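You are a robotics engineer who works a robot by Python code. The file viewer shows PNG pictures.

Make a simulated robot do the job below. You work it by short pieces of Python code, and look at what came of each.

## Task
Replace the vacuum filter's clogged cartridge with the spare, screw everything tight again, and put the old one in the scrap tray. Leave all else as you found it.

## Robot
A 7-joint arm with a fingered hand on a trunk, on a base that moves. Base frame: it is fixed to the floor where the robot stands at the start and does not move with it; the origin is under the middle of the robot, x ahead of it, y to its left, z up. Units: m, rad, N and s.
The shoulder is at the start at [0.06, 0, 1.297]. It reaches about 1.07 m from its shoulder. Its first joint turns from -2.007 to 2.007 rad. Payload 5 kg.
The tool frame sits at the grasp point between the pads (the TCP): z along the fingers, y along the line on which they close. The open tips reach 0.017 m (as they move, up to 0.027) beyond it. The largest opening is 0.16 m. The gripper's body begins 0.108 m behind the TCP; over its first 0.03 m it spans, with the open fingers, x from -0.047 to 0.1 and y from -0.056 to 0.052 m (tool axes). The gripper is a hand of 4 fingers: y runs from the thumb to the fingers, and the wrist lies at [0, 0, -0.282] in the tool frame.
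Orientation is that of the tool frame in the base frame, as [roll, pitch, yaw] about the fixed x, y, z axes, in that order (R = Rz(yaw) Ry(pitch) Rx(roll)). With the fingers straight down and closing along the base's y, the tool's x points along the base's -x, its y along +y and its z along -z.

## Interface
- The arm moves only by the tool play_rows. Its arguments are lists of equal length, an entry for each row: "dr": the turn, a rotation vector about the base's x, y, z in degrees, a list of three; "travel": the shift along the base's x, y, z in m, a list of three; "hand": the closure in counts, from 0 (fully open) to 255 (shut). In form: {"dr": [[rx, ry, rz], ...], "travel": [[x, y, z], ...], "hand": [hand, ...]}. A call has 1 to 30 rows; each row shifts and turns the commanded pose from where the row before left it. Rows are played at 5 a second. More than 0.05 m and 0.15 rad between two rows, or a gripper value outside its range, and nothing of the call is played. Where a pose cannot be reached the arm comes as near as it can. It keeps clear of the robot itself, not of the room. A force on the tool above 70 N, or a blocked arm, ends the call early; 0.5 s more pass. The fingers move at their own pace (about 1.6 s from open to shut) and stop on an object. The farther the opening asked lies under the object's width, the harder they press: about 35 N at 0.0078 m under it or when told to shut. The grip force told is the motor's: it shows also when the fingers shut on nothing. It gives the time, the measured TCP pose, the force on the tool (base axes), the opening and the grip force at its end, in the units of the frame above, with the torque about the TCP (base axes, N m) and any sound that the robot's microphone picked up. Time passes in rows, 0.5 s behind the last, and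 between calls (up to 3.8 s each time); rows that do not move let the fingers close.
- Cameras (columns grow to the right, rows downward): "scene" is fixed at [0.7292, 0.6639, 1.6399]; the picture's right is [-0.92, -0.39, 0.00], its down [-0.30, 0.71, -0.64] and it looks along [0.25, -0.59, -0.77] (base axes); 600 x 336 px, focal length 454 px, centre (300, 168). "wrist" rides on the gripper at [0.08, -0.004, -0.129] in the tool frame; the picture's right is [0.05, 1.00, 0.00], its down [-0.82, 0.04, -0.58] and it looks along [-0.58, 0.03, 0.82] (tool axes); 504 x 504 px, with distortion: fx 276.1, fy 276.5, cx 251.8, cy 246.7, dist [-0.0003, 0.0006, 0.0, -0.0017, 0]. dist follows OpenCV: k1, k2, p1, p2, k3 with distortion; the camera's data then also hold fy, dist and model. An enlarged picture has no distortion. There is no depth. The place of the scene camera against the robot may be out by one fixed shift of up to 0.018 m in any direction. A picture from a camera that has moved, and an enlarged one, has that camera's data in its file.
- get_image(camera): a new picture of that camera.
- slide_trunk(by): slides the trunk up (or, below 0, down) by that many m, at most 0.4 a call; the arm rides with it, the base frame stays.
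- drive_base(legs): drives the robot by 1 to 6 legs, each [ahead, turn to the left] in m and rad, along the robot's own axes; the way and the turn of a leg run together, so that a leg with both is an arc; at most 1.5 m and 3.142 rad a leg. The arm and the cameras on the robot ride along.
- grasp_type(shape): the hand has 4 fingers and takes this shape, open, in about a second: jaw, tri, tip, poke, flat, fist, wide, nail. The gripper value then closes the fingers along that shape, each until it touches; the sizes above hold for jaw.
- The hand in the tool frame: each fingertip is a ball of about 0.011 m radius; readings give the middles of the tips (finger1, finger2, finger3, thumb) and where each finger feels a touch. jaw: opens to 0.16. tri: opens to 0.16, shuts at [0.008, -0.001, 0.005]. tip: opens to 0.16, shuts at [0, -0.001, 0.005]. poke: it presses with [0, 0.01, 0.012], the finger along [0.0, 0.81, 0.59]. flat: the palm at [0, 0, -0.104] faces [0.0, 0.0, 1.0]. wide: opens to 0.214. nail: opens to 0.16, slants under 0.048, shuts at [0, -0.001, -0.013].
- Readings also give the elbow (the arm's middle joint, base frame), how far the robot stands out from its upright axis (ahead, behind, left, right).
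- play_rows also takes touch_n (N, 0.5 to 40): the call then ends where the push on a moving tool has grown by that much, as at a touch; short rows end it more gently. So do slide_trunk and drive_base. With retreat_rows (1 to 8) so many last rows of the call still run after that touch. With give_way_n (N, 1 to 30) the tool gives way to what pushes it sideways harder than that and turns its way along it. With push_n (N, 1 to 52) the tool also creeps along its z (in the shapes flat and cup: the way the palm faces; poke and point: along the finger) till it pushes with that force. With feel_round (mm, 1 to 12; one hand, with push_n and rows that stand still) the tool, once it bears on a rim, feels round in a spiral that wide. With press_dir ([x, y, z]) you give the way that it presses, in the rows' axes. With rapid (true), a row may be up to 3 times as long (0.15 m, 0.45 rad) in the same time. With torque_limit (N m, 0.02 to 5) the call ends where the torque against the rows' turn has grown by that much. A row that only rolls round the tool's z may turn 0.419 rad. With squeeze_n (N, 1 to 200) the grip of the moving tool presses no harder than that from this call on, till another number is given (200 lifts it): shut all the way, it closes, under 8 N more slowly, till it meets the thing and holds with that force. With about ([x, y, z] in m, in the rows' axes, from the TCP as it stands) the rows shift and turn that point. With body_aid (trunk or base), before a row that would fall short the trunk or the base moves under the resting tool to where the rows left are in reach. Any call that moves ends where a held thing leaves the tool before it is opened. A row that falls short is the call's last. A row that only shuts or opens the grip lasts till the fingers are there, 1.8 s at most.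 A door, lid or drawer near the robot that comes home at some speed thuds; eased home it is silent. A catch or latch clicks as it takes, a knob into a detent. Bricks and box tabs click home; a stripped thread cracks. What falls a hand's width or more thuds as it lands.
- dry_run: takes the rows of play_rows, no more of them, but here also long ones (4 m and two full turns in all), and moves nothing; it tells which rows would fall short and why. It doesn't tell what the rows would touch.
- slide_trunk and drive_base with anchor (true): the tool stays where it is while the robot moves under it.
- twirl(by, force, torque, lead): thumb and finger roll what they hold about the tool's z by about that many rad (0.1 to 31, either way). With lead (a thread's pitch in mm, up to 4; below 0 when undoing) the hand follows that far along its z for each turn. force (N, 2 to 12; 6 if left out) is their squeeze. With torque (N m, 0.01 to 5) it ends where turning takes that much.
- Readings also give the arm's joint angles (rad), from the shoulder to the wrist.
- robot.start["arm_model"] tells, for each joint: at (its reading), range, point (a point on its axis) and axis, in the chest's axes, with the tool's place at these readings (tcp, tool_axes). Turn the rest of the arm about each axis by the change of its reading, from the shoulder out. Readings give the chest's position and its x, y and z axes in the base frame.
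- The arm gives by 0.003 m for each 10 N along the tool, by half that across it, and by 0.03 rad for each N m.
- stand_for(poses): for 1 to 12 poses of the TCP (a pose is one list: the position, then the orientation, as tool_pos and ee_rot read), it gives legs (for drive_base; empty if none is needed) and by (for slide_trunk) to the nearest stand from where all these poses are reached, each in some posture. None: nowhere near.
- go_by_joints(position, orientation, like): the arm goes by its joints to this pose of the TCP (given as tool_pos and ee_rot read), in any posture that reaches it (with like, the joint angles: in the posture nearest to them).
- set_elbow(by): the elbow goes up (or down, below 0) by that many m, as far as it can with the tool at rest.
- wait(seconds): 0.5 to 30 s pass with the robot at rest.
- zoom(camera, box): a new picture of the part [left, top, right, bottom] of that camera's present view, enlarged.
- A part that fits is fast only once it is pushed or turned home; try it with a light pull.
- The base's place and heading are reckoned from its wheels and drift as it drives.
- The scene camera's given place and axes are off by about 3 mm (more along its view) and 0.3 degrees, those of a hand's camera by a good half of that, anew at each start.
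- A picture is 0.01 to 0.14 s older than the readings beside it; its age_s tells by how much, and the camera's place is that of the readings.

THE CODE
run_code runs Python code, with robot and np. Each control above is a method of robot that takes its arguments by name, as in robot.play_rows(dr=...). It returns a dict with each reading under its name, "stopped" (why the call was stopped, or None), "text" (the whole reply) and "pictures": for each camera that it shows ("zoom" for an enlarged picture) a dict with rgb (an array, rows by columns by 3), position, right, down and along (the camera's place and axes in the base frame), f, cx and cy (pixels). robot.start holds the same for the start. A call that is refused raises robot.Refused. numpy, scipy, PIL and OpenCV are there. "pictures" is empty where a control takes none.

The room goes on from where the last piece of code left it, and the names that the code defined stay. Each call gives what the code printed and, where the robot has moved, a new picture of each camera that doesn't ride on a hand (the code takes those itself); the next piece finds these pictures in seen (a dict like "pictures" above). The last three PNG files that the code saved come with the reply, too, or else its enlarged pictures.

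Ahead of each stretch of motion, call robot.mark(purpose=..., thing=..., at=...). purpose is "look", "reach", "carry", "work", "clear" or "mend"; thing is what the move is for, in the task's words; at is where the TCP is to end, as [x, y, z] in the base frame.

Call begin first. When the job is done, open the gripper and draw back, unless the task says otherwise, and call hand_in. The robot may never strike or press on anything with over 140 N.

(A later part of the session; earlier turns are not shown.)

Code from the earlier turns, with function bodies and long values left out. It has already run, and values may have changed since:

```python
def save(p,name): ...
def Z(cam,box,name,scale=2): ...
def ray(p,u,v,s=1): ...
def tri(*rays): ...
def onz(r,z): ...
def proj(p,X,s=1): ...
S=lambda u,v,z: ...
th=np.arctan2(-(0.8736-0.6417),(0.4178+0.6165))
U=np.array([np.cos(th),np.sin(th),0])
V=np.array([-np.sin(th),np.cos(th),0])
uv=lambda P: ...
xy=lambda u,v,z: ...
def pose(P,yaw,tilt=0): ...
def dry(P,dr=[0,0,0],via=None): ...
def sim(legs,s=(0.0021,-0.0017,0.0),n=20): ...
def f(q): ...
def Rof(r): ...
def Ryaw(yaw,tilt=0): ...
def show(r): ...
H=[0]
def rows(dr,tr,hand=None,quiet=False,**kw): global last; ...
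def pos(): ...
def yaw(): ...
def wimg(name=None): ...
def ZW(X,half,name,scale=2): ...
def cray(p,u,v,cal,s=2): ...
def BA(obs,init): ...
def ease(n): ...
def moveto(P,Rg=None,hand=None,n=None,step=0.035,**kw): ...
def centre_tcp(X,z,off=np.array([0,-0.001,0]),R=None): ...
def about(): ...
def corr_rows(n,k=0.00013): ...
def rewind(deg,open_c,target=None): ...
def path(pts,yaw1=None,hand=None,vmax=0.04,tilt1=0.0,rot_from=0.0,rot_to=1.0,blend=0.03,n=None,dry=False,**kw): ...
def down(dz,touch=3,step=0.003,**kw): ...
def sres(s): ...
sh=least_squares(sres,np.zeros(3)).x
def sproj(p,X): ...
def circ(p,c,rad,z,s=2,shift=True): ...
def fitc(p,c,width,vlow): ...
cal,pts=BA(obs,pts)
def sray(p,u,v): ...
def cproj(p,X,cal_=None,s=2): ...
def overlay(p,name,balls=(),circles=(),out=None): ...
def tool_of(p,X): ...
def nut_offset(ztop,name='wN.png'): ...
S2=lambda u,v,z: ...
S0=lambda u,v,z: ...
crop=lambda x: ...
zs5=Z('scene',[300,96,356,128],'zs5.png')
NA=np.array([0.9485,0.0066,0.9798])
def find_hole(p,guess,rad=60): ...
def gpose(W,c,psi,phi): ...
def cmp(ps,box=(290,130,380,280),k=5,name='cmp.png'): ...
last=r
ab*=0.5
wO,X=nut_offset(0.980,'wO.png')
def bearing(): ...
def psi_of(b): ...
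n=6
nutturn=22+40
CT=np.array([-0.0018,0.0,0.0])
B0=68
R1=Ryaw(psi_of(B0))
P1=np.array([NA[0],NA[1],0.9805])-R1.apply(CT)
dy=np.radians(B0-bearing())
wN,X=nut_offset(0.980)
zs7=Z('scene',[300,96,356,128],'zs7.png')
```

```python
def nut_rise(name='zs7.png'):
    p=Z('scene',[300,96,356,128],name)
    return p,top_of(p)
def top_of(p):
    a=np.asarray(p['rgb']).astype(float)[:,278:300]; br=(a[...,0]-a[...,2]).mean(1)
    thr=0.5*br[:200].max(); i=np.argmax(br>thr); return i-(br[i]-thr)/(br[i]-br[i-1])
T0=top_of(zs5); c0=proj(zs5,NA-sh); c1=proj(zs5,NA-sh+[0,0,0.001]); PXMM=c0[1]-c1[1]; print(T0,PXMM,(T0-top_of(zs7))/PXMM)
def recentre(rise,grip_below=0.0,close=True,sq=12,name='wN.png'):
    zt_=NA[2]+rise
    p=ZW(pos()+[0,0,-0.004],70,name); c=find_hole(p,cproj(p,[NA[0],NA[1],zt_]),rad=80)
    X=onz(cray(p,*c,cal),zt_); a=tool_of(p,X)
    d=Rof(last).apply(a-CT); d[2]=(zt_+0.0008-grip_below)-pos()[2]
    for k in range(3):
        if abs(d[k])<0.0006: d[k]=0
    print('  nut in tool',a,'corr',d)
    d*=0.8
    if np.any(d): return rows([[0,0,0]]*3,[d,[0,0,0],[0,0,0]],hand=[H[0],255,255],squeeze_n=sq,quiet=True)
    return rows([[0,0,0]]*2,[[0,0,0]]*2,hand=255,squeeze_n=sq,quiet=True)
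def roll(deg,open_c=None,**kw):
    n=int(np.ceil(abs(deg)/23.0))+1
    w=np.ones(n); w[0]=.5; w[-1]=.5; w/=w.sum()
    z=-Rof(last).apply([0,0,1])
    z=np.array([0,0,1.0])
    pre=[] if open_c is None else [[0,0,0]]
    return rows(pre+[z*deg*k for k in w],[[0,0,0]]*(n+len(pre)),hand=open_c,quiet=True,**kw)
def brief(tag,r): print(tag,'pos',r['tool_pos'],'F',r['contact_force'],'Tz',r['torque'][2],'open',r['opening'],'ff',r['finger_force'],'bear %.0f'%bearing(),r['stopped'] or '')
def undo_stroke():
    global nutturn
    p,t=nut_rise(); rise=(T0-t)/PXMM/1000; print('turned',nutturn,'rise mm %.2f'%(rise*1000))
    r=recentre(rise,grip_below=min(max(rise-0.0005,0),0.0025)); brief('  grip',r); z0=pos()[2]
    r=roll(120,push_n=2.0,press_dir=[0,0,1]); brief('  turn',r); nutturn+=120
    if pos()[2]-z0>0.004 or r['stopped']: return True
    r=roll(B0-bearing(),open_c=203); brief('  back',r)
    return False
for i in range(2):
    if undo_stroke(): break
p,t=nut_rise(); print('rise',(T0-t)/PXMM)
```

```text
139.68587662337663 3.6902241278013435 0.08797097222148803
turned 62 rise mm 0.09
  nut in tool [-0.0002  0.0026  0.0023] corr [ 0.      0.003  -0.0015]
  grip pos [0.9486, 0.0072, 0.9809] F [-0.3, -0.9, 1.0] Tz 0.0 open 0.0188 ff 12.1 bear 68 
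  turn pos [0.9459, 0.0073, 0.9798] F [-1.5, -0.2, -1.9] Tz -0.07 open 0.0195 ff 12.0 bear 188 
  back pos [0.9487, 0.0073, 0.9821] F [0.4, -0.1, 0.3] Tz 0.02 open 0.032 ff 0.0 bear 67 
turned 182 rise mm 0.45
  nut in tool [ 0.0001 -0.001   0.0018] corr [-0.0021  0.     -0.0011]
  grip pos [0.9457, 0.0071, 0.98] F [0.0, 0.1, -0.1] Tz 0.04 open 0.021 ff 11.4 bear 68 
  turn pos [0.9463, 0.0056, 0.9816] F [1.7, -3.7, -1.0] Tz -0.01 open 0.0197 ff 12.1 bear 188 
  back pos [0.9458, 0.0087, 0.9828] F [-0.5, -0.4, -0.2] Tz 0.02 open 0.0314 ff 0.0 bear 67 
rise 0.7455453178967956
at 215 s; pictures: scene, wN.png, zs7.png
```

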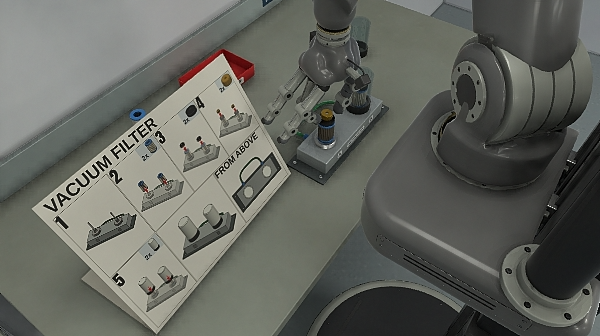

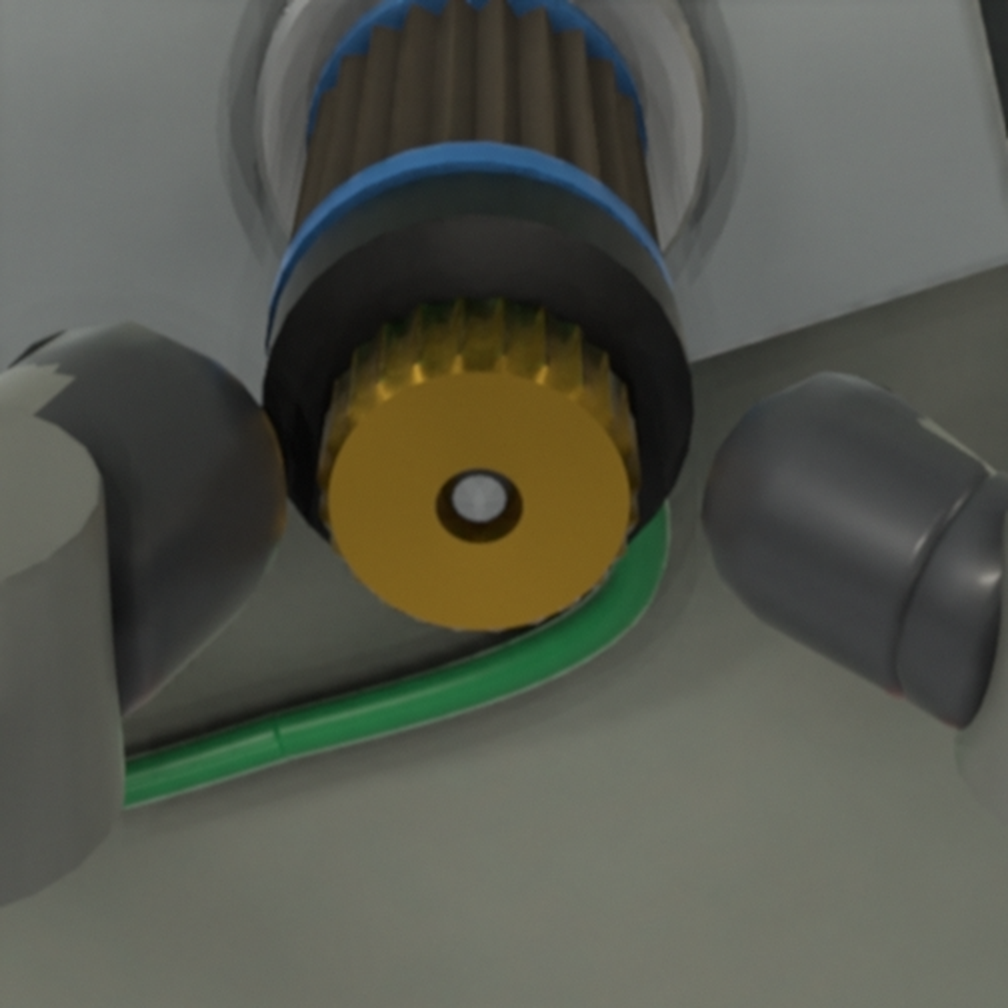

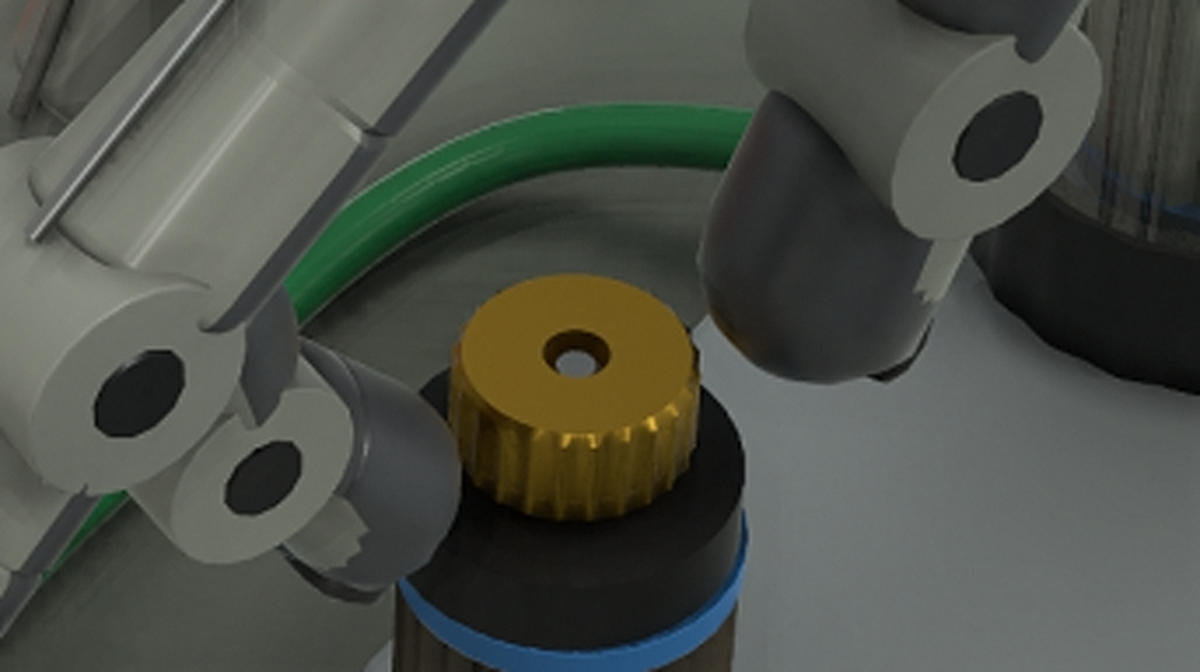

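```python
import datetime; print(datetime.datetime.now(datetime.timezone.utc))
free=False
for i in range(8):
    if undo_stroke(): free=True; break
print(free)
p,t=nut_rise(); print('rise',(T0-t)/PXMM)
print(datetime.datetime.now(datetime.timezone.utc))
```

```text
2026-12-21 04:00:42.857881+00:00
turned 302 rise mm 0.75
  nut in tool [-0.0029  0.0002  0.0023] corr [ 0.001   0.     -0.0017]
  grip pos [0.947, 0.0091, 0.9807] F [-2.1, 0.2, -0.8] Tz -0.01 open 0.0196 ff 12.2 bear 68 
  turn pos [0.9468, 0.0053, 0.9806] F [-1.4, -4.1, -2.8] Tz -0.03 open 0.0193 ff 11.9 bear 188 
  back pos [0.9454, 0.0079, 0.9828] F [-0.1, -0.2, -0.4] Tz 0.03 open 0.032 ff 0.1 bear 67 
turned 422 rise mm 1.08
  nut in tool [-0.0037  0.0012  0.0019] corr [ 0.0022  0.     -0.0017]
  grip pos [0.948, 0.0074, 0.9808] F [-1.0, -2.0, -0.2] Tz -0.03 open 0.0174 ff 12.0 bear 68 
  turn pos [0.9477, 0.0076, 0.9816] F [-3.0, -1.1, 0.2] Tz -0.01 open 0.0164 ff 12.3 bear 188 
  back pos [0.9487, 0.008, 0.983] F [0.0, 0.3, 0.7] Tz -0.01 open 0.0315 ff 0.0 bear 67 
turned 542 rise mm 1.42
  nut in tool [ 0.0009 -0.001   0.0018] corr [-0.0028  0.0008 -0.0019]
  grip pos [0.9453, 0.0067, 0.9799] F [-2.4, -0.6, 0.7] Tz 0.05 open 0.0205 ff 12.2 bear 68 
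  turn pos [0.9462, 0.0071, 0.9819] F [-0.4, -3.6, -0.5] Tz -0.03 open 0.0194 ff 12.2 bear 188 
  back pos [0.9464, 0.008, 0.9839] F [0.9, 0.3, 0.5] Tz 0.02 open 0.0319 ff 0.2 bear 67 
turned 662 rise mm 1.73
  nut in tool [-0.0028 -0.0001  0.0024] corr [ 0.0008 -0.0007 -0.0028]
  grip pos [0.946, 0.008, 0.9799] F [-1.2, -0.3, -0.1] Tz 0.01 open 0.0204 ff 11.9 bear 68 
  turn pos [0.9465, 0.0053, 0.9814] F [-0.4, -3.3, -1.9] Tz -0.01 open 0.0193 ff 12.0 bear 188 
  back pos [0.9462, 0.0077, 0.9826] F [-0.2, 0.1, 0.1] Tz -0.04 open 0.0309 ff 0.1 bear 67 
turned 782 rise mm 2.04
  nut in tool [-0.0011  0.0009  0.0008] corr [ 0.      0.0012 -0.0015]
  grip pos [0.9462, 0.0084, 0.9808] F [-2.1, -1.4, -0.1] Tz -0.05 open 0.0192 ff 12.2 bear 68 
  turn pos [0.9468, 0.0058, 0.9819] F [-1.0, -6.0, -0.4] Tz -0.03 open 0.0182 ff 12.3 bear 188 
  back pos [0.9475, 0.008, 0.9818] F [0.3, -0.6, 0.1] Tz 0.01 open 0.0317 ff 0.0 bear 68 
turned 902 rise mm 2.41
  nut in tool [-0.0008 -0.001  -0.0004] corr [-0.0014  0.     -0.0007]
  grip pos [0.9461, 0.0074, 0.982] F [-0.2, -1.9, 0.1] Tz 0.02 open 0.0194 ff 12.5 bear 68 
  turn pos [0.9477, 0.006, 0.983] F [-0.5, -5.6, -0.4] Tz -0.02 open 0.0185 ff 12.5 bear 188 
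  back pos [0.9477, 0.008, 0.9837] F [0.2, -0.2, -0.1] Tz 0.02 open 0.0313 ff 0.1 bear 68 
turned 1022 rise mm 2.73
  nut in tool [-0.0022  0.0004  0.0012] corr [ 0.      0.     -0.0026]
  grip pos [0.9453, 0.0097, 0.9822] F [-1.5, -1.0, -0.6] Tz 0.02 open 0.0201 ff 12.3 bear 68 
  turn pos [0.9463, 0.0078, 0.9829] F [-1.1, -5.0, -0.7] Tz -0.02 open 0.0207 ff 12.1 bear 188 
  back pos [0.9473, 0.0085, 0.9841] F [0.2, 0.0, 0.6] Tz 0.0 open 0.0325 ff 0.0 bear 68 
turned 1142 rise mm 3.02
  nut in tool [-0.004  -0.0014  0.0013] corr [ 0.001  -0.0025 -0.003 ]
  grip pos [0.9471, 0.0061, 0.9807] F [-0.9, -0.1, -0.4] Tz 0.03 open 0.0205 ff 12.3 bear 68 
  turn pos [0.9465, 0.0063, 0.9812] F [0.7, -2.1, -1.0] Tz -0.04 open 0.02 ff 11.7 bear 188 
  back pos [0.947, 0.0044, 0.9836] F [-1.0, -0.3, 0.1] Tz -0.01 open 0.0309 ff 0.0 bear 68 
False
rise 3.346041026677632
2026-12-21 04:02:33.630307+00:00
at 272 s; pictures: scene, wN.png, zs7.png
```

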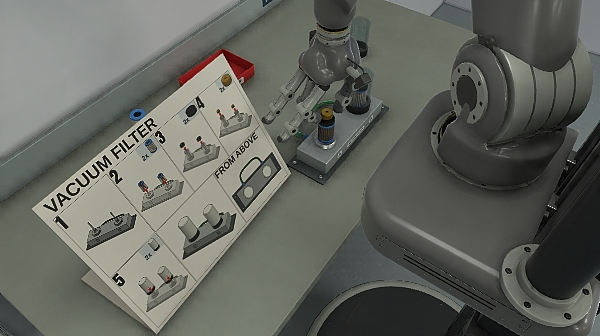

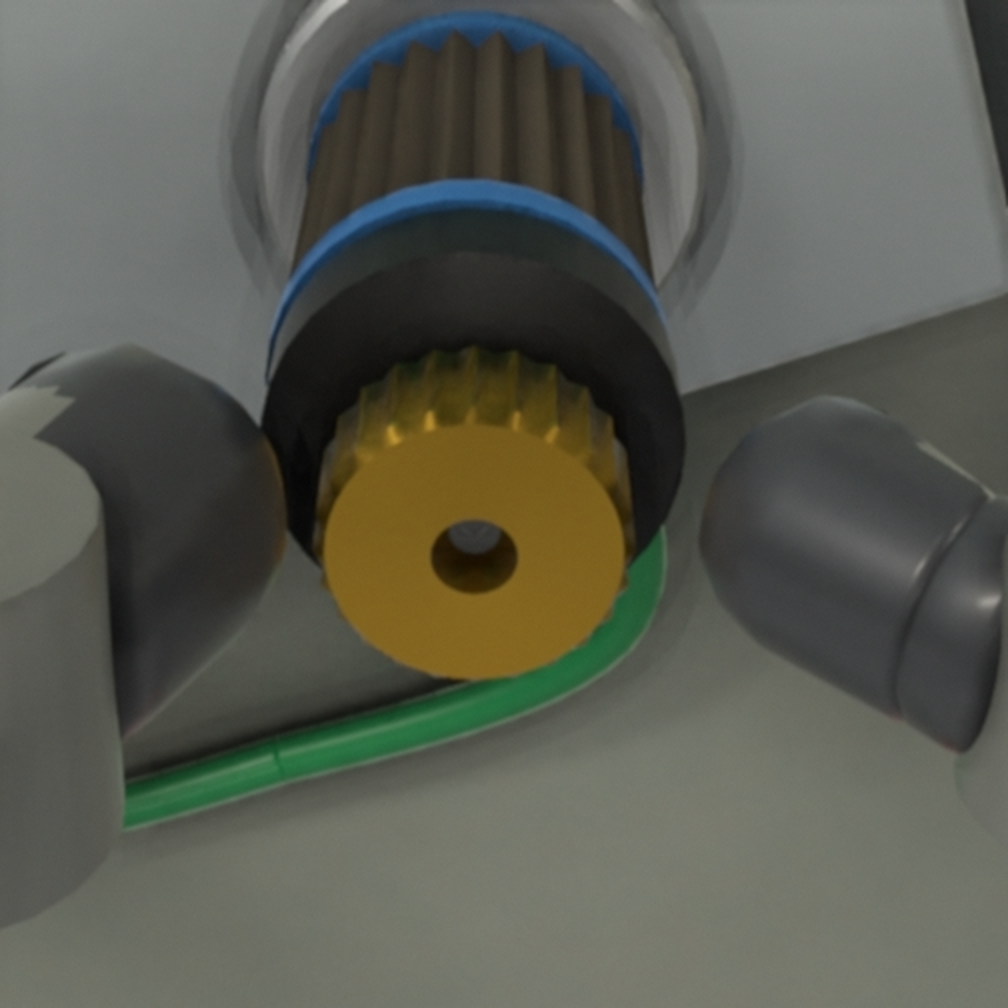

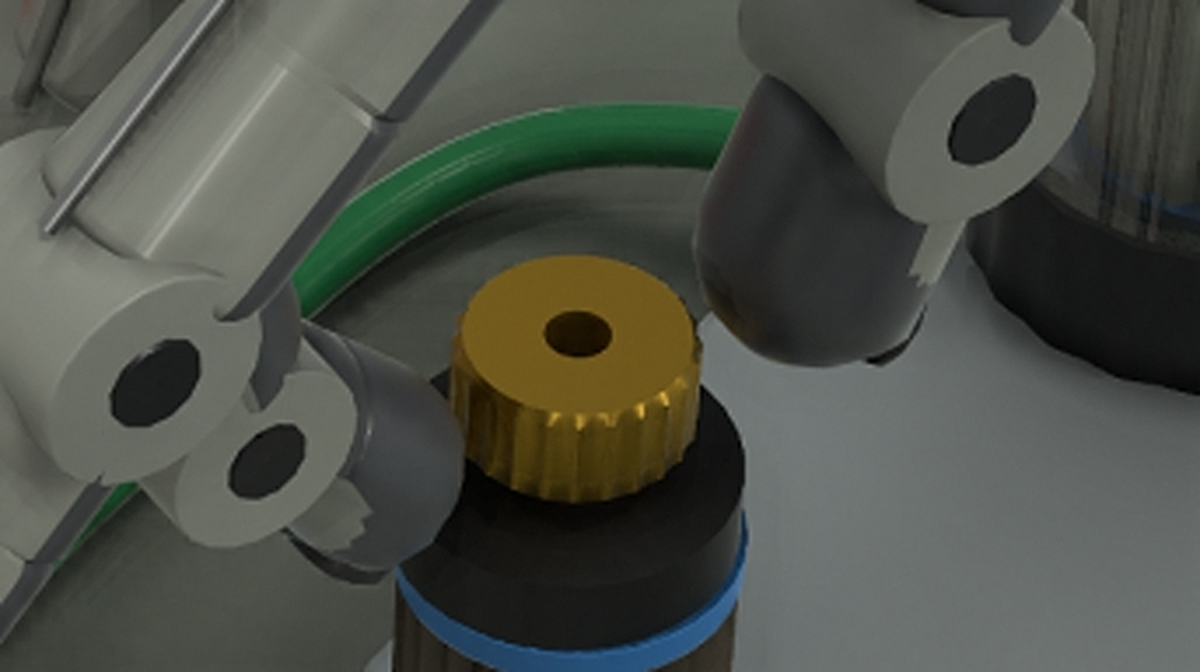

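```python
def undo_stroke():
    global nutturn
    p,t=nut_rise(); rise=(T0-t)/PXMM/1000; print('turned',nutturn,'rise mm %.2f'%(rise*1000))
    r=recentre(rise,grip_below=0.0003); brief('  grip',r); z0=pos()[2]
    r=roll(122,push_n=2.5,press_dir=[0,0,1]); brief('  turn',r); nutturn+=122
    if pos()[2]-z0>0.0035 or r['stopped']: return True
    r=roll(B0-bearing(),open_c=203); brief('  back',r)
    return False
for i in range(6):
    if undo_stroke(): free=True; break
print(free)
p,t=nut_rise(); print('rise',(T0-t)/PXMM)
```

```text
turned 1262 rise mm 3.34
  nut in tool [0.0003 0.0034 0.0005] corr [0.    0.004 0.   ]
  grip pos [0.9465, 0.01, 0.9823] F [-1.8, -0.7, 0.1] Tz -0.04 open 0.02 ff 8.2 bear 68 
  turn pos [0.9466, 0.0058, 0.9835] F [-2.0, -8.8, -2.1] Tz -0.04 open 0.0182 ff 11.9 bear 190 
  back pos [0.9463, 0.0102, 0.986] F [-0.2, 0.1, -0.5] Tz -0.05 open 0.0313 ff 0.2 bear 68 
turned 1384 rise mm 3.72
  nut in tool [-0.004  -0.0009  0.0025] corr [ 0.0013 -0.0019 -0.002 ]
  grip pos [0.9471, 0.0073, 0.9833] F [-0.1, -0.5, 0.0] Tz 0.0 open 0.019 ff 12.3 bear 68 
  turn pos [0.9467, 0.0081, 0.9867] F [-0.6, -1.6, 0.3] Tz -0.01 open 0.0183 ff 11.6 bear 190 
  back pos [0.9462, 0.0077, 0.9867] F [-0.1, 0.3, 0.6] Tz 0.01 open 0.031 ff 0.0 bear 68 
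turned 1506 rise mm 3.95
  nut in tool [-0.0033  0.      0.003 ] corr [ 0.0013 -0.0009 -0.0025]
  grip pos [0.9477, 0.0069, 0.9835] F [-0.5, 0.0, 0.6] Tz -0.03 open 0.0186 ff 11.8 bear 68 
  turn pos [0.9482, 0.0071, 0.9897] F [-1.9, 0.1, 0.0] Tz 0.01 open 0.0184 ff 12.2 bear 190 
True
rise 10.843528713071775
at 291 s; pictures: scene, wN.png, zs7.png
```

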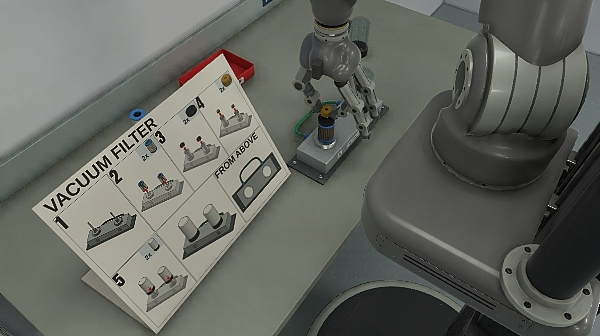

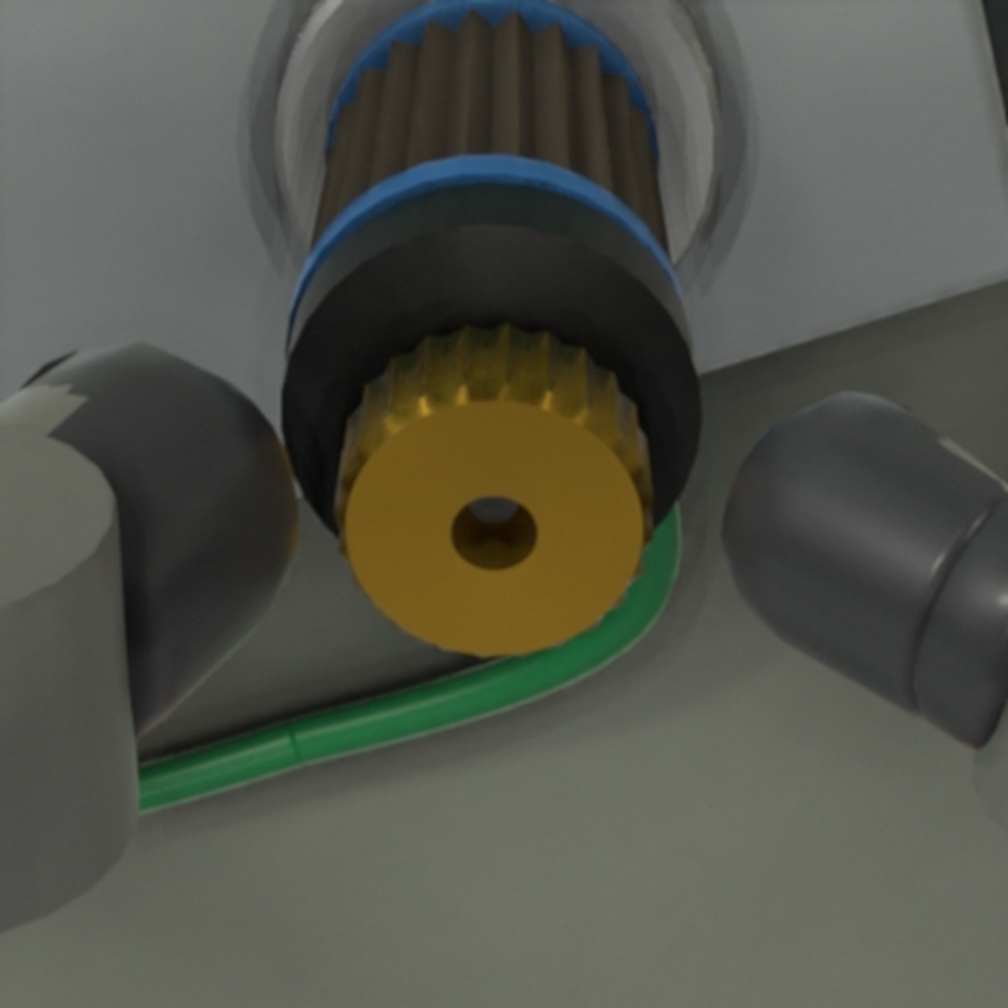

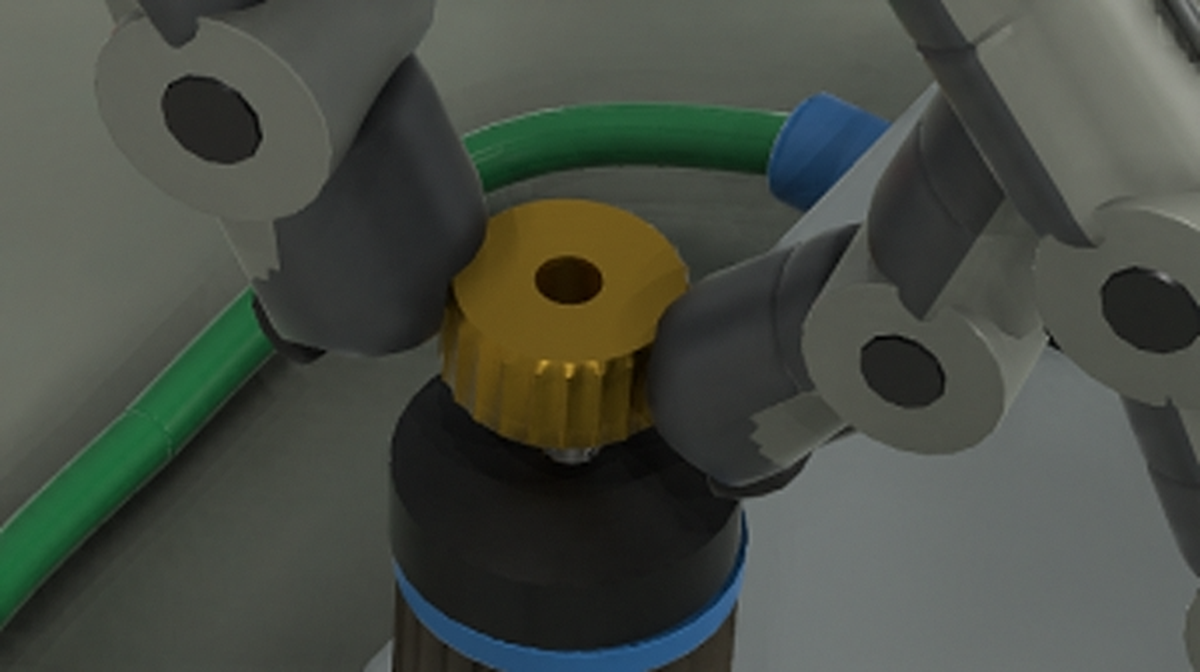

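```python
NUT=xy(1.09,0.08,0); CAP=xy(1.16,0.055,0)
robot.mark(purpose='carry',thing='knurled nut',at=[float(NUT[0]),float(NUT[1]),0.867])
p=pos()
r=rows([[0,0,0]]*3,[[0,0,0.003],[0,0,0.005],[0,0,0.008]],touch_n=5)
if not r['stopped']:
    p=pos()
    r=path([[p[0],p[1],1.04],[NUT[0],NUT[1],1.03],[NUT[0],NUT[1],0.88]],np.radians(90-bearing()),rot_from=0.08,rot_to=0.7,blend=0.04,vmax=0.035)
    wQ=ZW(pos()+[0,0,-0.004],70,'wQ.png')
    zs8=Z('scene',[240,60,340,116],'zs8.png')
    zs9=Z('scene',[300,96,356,128],'zs9.png')
```

```text
pos [0.9472, 0.0068, 1.0055] rot [3.138, -0.003, -1.62] F [0.7, 0.0, -0.9] T [-0.04, 0.01, -0.01] open 0.0183 ff 12.6 stop None
  q [1.182, 0.545, 0.885, 2.429, -1.072, 0.621, -3.002] elbow [0.7287, -0.0164, 1.6148] tips [[0.0304, 0.0949, 0.0049], [-0.0003, 0.0196, 0.0075], [-0.0296, 0.096, 0.0042], [0.0003, -0.0219, 0.0047]]
   ['touch: [-, [-0.0005, 0.0116, 0.0055], -, [0.0014, -0.0117, 0.0045]]', "joints allow a turn about the tool's z of: [6.283, 0.0]"]
pos [1.0824, -0.1608, 0.8799] rot [-3.142, 0.009, 2.923] F [-0.4, -0.8, -0.5] T [0.02, -0.02, 0.03] open 0.0183 ff 12.1 stop None
  q [0.939, 1.056, 0.588, 1.721, -1.11, 0.761, -1.592] elbow [0.8232, -0.1168, 1.4583] tips [[0.0304, 0.0949, 0.0049], [-0.0003, 0.0196, 0.0075], [-0.0296, 0.096, 0.0042], [0.0003, -0.0219, 0.0047]]
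   ['touch: [-, [-0.0014, 0.011, 0.0063], -, [0.0005, -0.012, 0.0043]]', "joints allow a turn about the tool's z of: [6.283, -1.396]"]
at 297 s; pictures: scene, wQ.png, zs8.png, zs9.png
```

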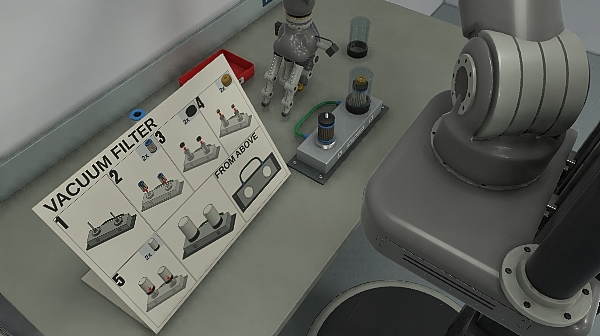

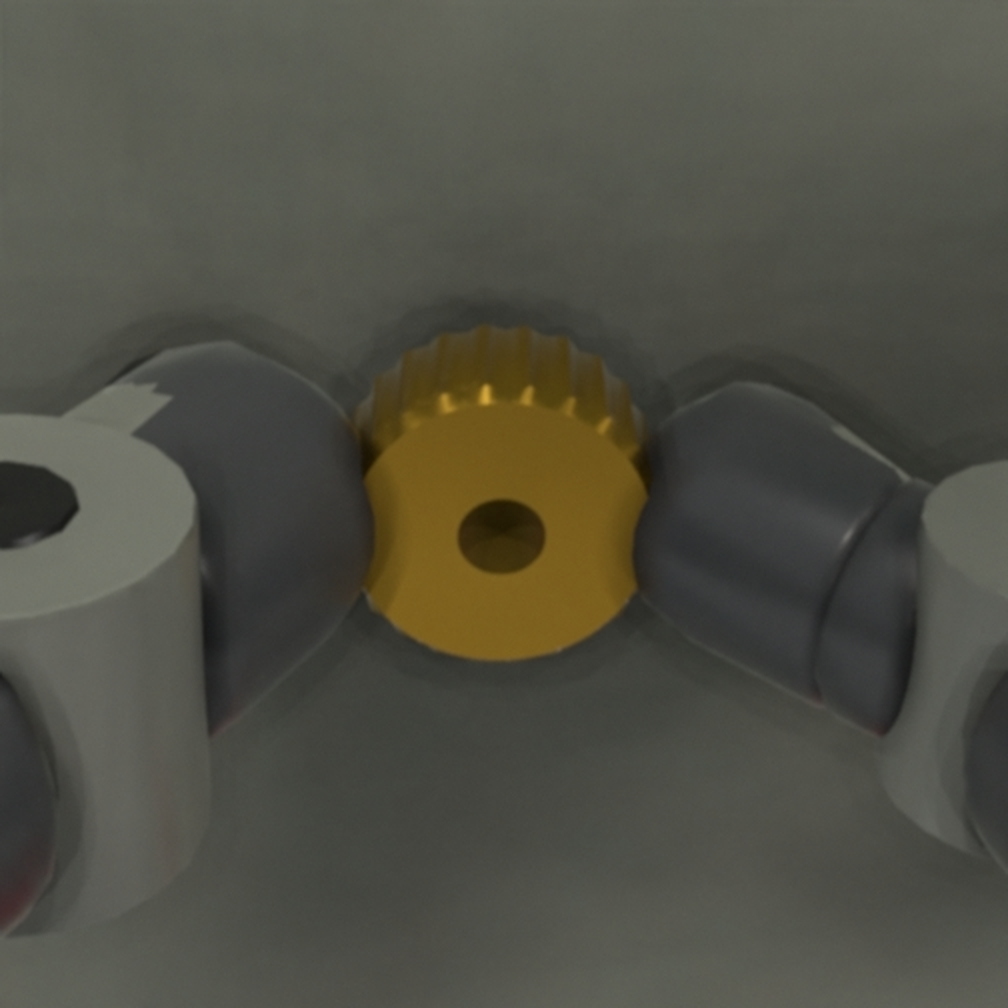

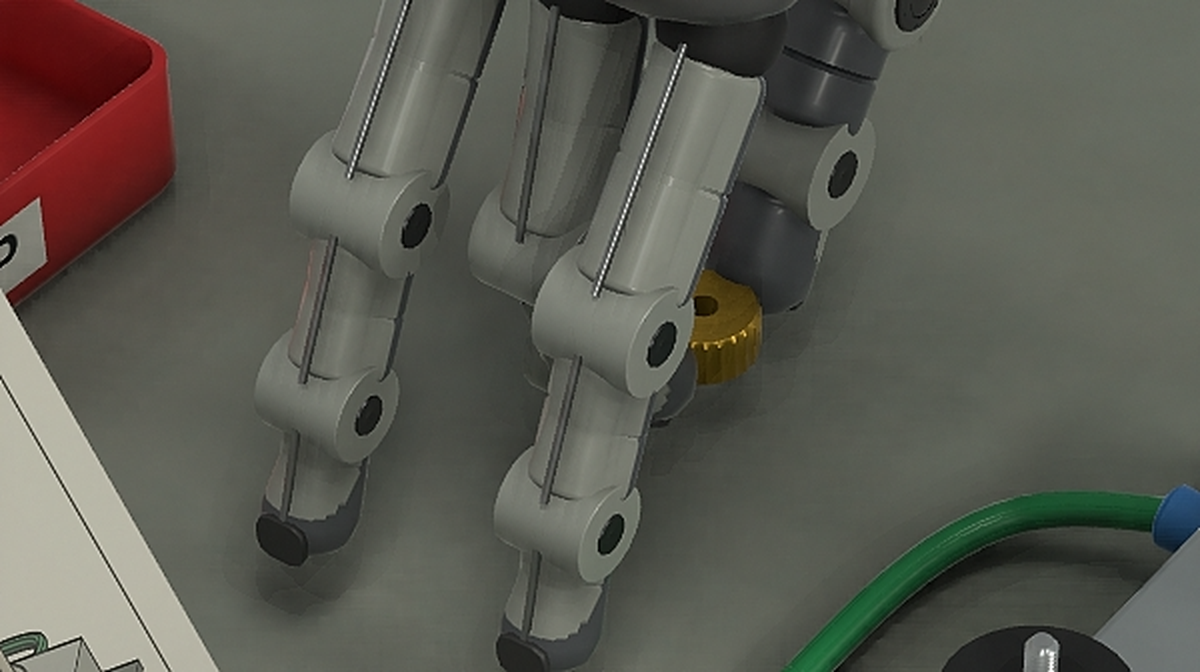

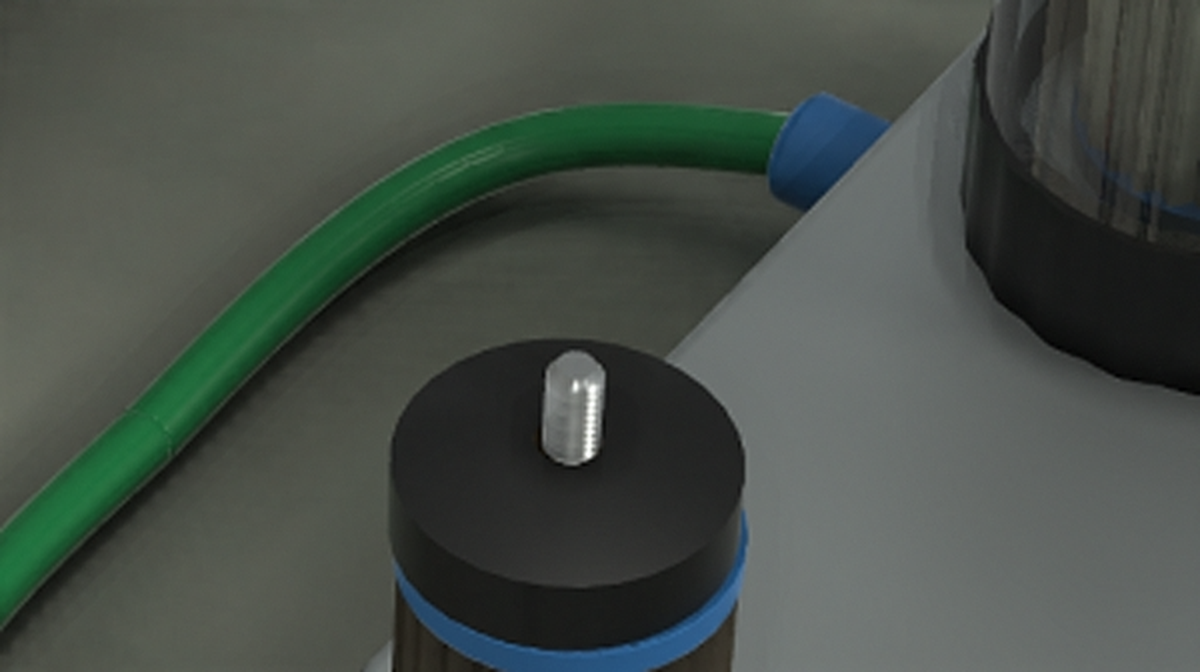

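```python
r=down(0.02,touch=2.5,step=0.002)
wQ=ZW(pos()+[0,0,-0.004],70,'wQ.png')
zs8=Z('scene',[275,72,331,104],'zs8.png')
```

```text
pos [1.0832, -0.1599, 0.8683] rot [-3.138, 0.007, 2.927] F [0.5, -0.2, -0.5] T [0.02, 0.01, 0.02] open 0.0184 ff 12.3 stop stopped in row 8: the force on the tool changed by as much as was asked; the commanded pose now lies on the row's line, as far along as the tool got
  q [0.927, 1.079, 0.572, 1.707, -1.115, 0.747, -1.585] elbow [0.828, -0.1193, 1.4526] tips [[0.0304, 0.0949, 0.0049], [-0.0001, 0.0193, 0.0055], [-0.0298, 0.0951, 0.0051], [0.0003, -0.0219, 0.0047]]
   ['touch: [-, [-0.0007, 0.0123, 0.0067], -, [0.0014, -0.0126, 0.0052]]', "joints allow a turn about the tool's z of: [6.283, -1.396]", "stopped in row 8: the force on the tool changed by as much as was asked; the commanded pose now lies on the row's line, as far along as the tool got"]
at 299 s; pictures: scene, wQ.png, zs8.png
```

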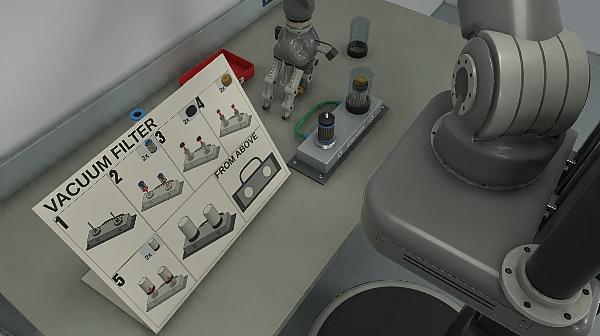

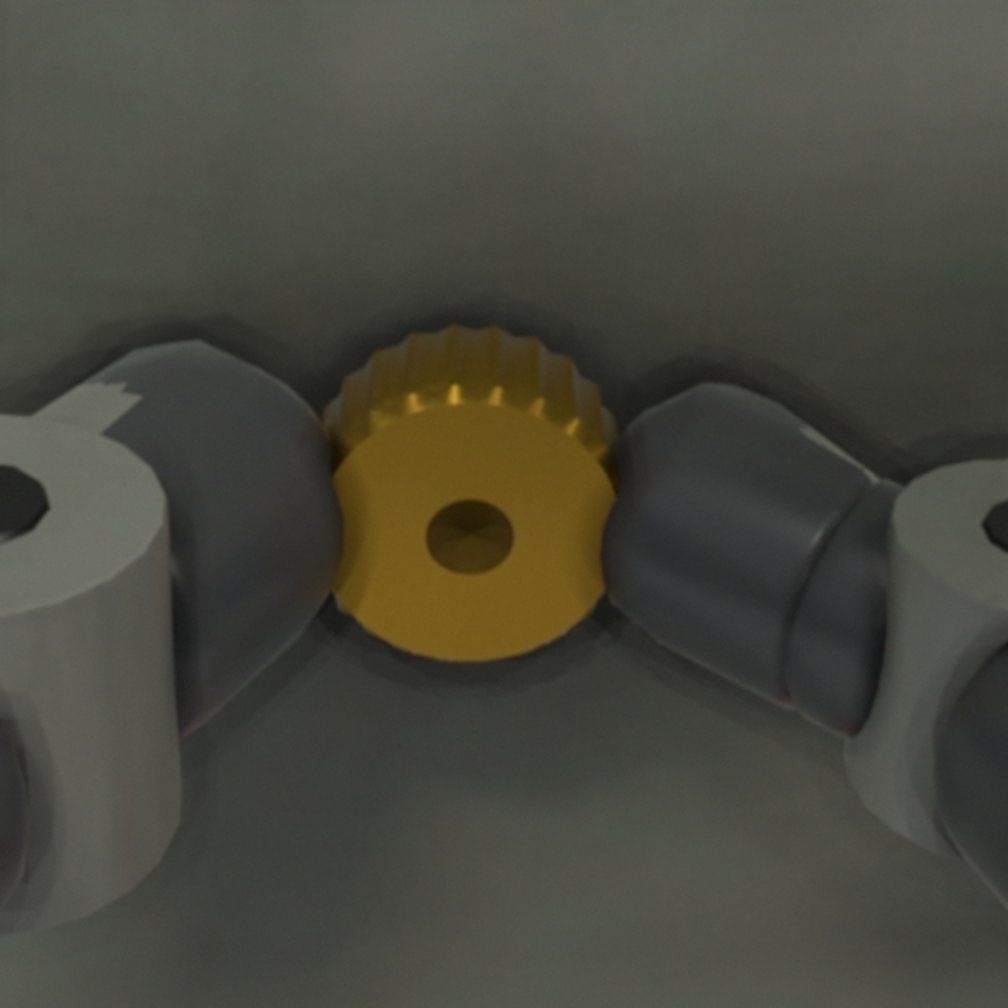

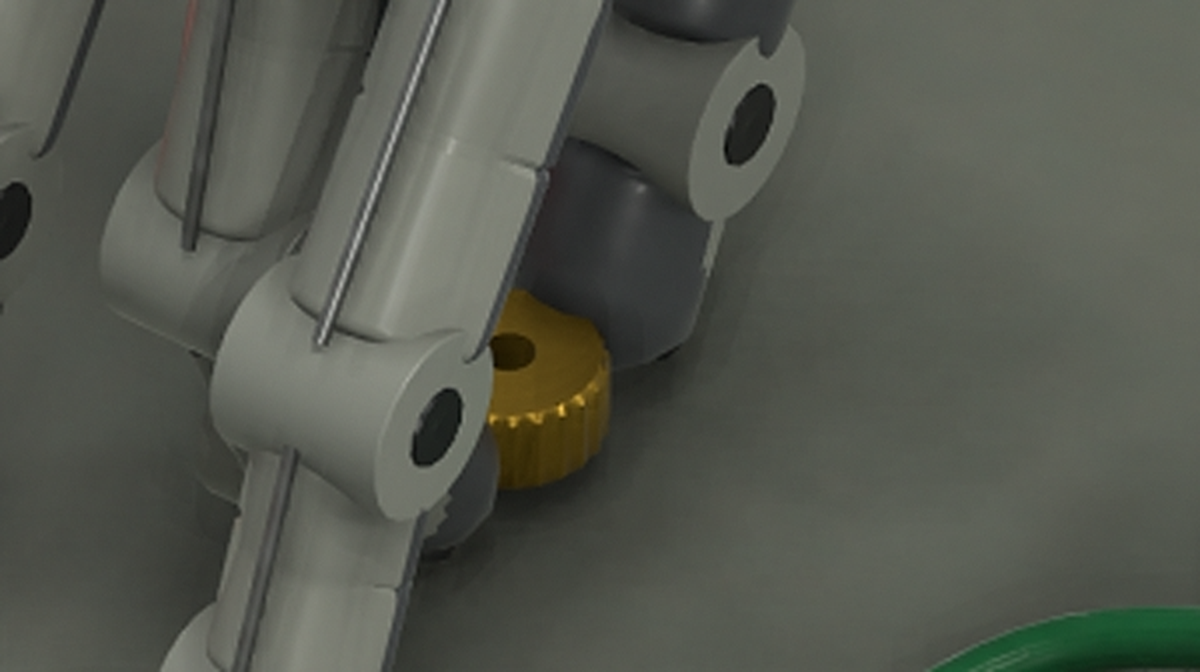

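```python
robot.mark(purpose='clear',thing='knurled nut',at=[1.083,-0.16,0.92])
r=rows([[0,0,0]],[[0,0,0]],hand=203)
NUTpose=(pos(),Rof(last))
wNut=ZW(pos()+[0,0,-0.004],70,'wNut.png')
zs8=Z('scene',[275,72,331,104],'zs8.png')
```

```text
pos [1.0824, -0.1606, 0.8694] rot [-3.138, 0.005, 2.927] F [-0.6, 0.0, 0.3] T [-0.02, 0.0, 0.0] open 0.0332 ff 12.1 stop None
  q [0.927, 1.077, 0.572, 1.71, -1.117, 0.745, -1.581] elbow [0.828, -0.1193, 1.4526] tips [[0.0299, 0.1233, -0.0131], [-0.0003, 0.0262, 0.0045], [-0.0293, 0.1231, -0.0123], [0.0, -0.029, 0.0035]]
   ['mean force: [0.0, -0.08, 1.26]', "joints allow a turn about the tool's z of: [6.283, -1.396]"]
at 301 s; pictures: scene, wNut.png, zs8.png
```

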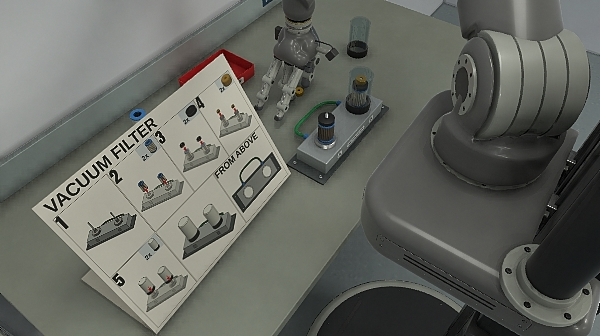

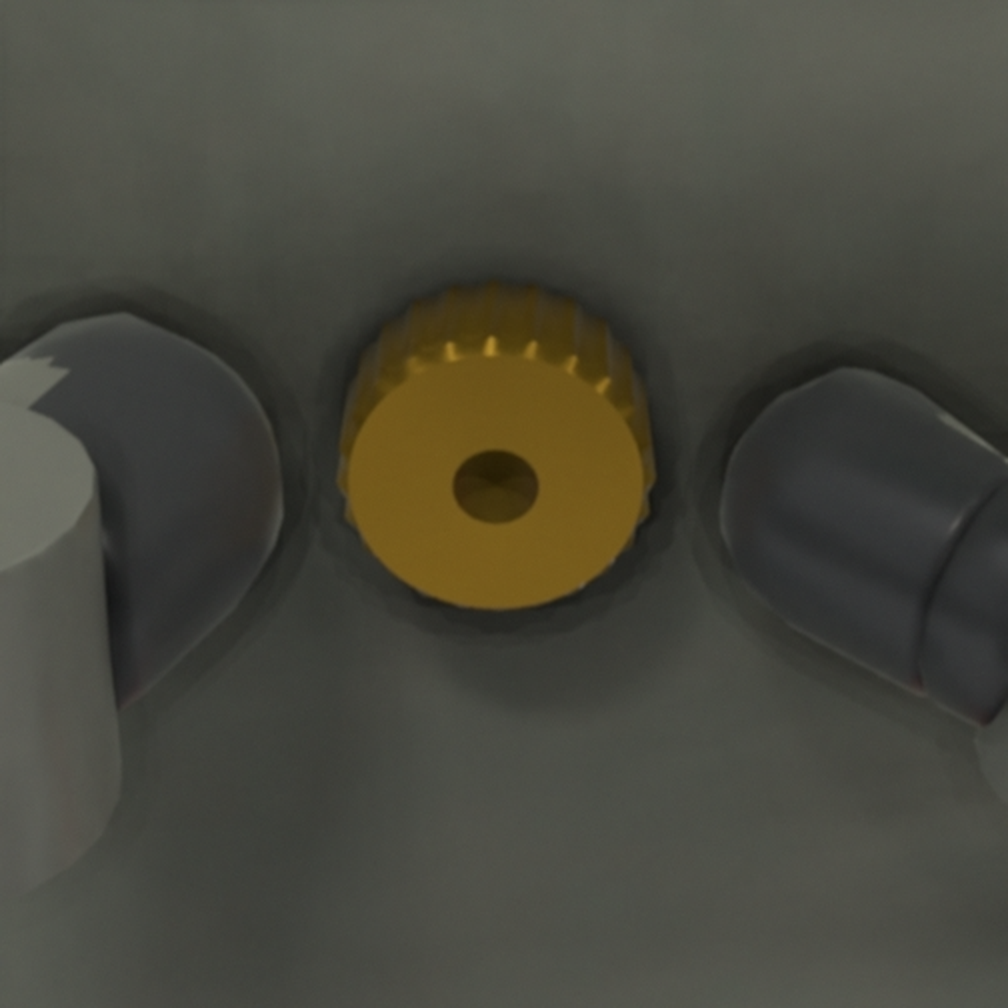

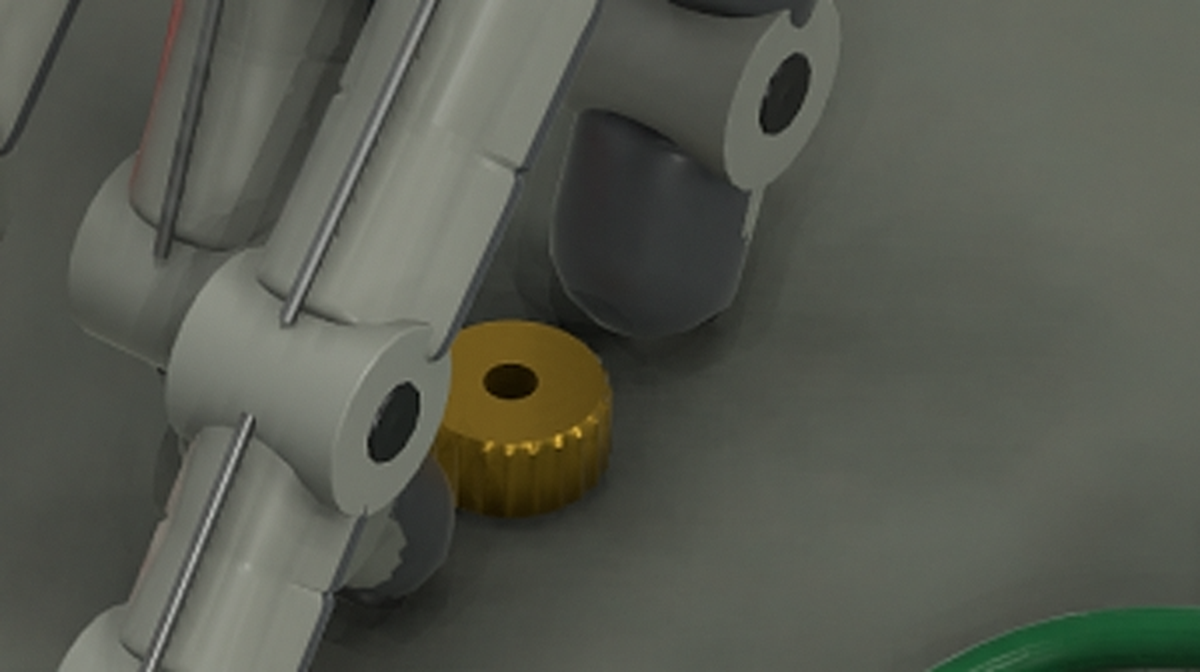

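```python
c=find_hole(wNut,np.array([496,487])); NUTX=onz(cray(wNut,*c,cal),0.8645); print(c,NUTX,tool_of(wNut,NUTX))
NUTX2,e=tri(cray(wNut,*c,cal),sray(zs8,511,381)); print(NUTX2,e)
robot.mark(purpose='reach',thing='cap on the cartridge',at=[0.9475,0.0066,0.967])
p=pos(); R1=Ryaw(psi_of(97)); P1=np.array([NA[0],NA[1],0.9668])-R1.apply(CT)
r=path([[p[0],p[1],1.025],[P1[0],P1[1],1.03],P1],np.radians(97-bearing()),hand=172,rot_from=0.1,rot_to=0.6,blend=0.04,vmax=0.035)
wN=ZW(pos()+[0,0,-0.004],70,'wN.png')
overlay(wN,'wNo.png',[],[(NA-[0,0,0.0153],0.0178),(NA-[0,0,0.001],0.002)])
zs9=Z('scene',[300,96,356,128],'zs9.png')
```

```text
[496. 486.] [ 1.0825 -0.1603  0.8645] [0.     0.0004 0.0049]
[ 1.082  -0.1602  0.8662] [0.0004, 0.0004]
pos [0.9478, 0.0076, 0.9665] rot [3.139, 0.0, 3.041] F [0.6, -0.5, -0.9] T [0.02, -0.05, -0.01] open 0.0503 ff 0.2 stop None
  q [0.981, 0.588, 0.646, 2.421, -1.114, 0.473, -1.269] elbow [0.7672, -0.0194, 1.6019] tips [[0.0295, 0.1238, -0.0151], [0.0006, 0.0363, 0.0071], [-0.0302, 0.1251, -0.0147], [-0.0005, -0.0377, 0.0035]]
   ["joints allow a turn about the tool's z of: [6.283, -1.745]"]
at 304 s; pictures: scene, wN.png, wNo.png, zs9.png
```

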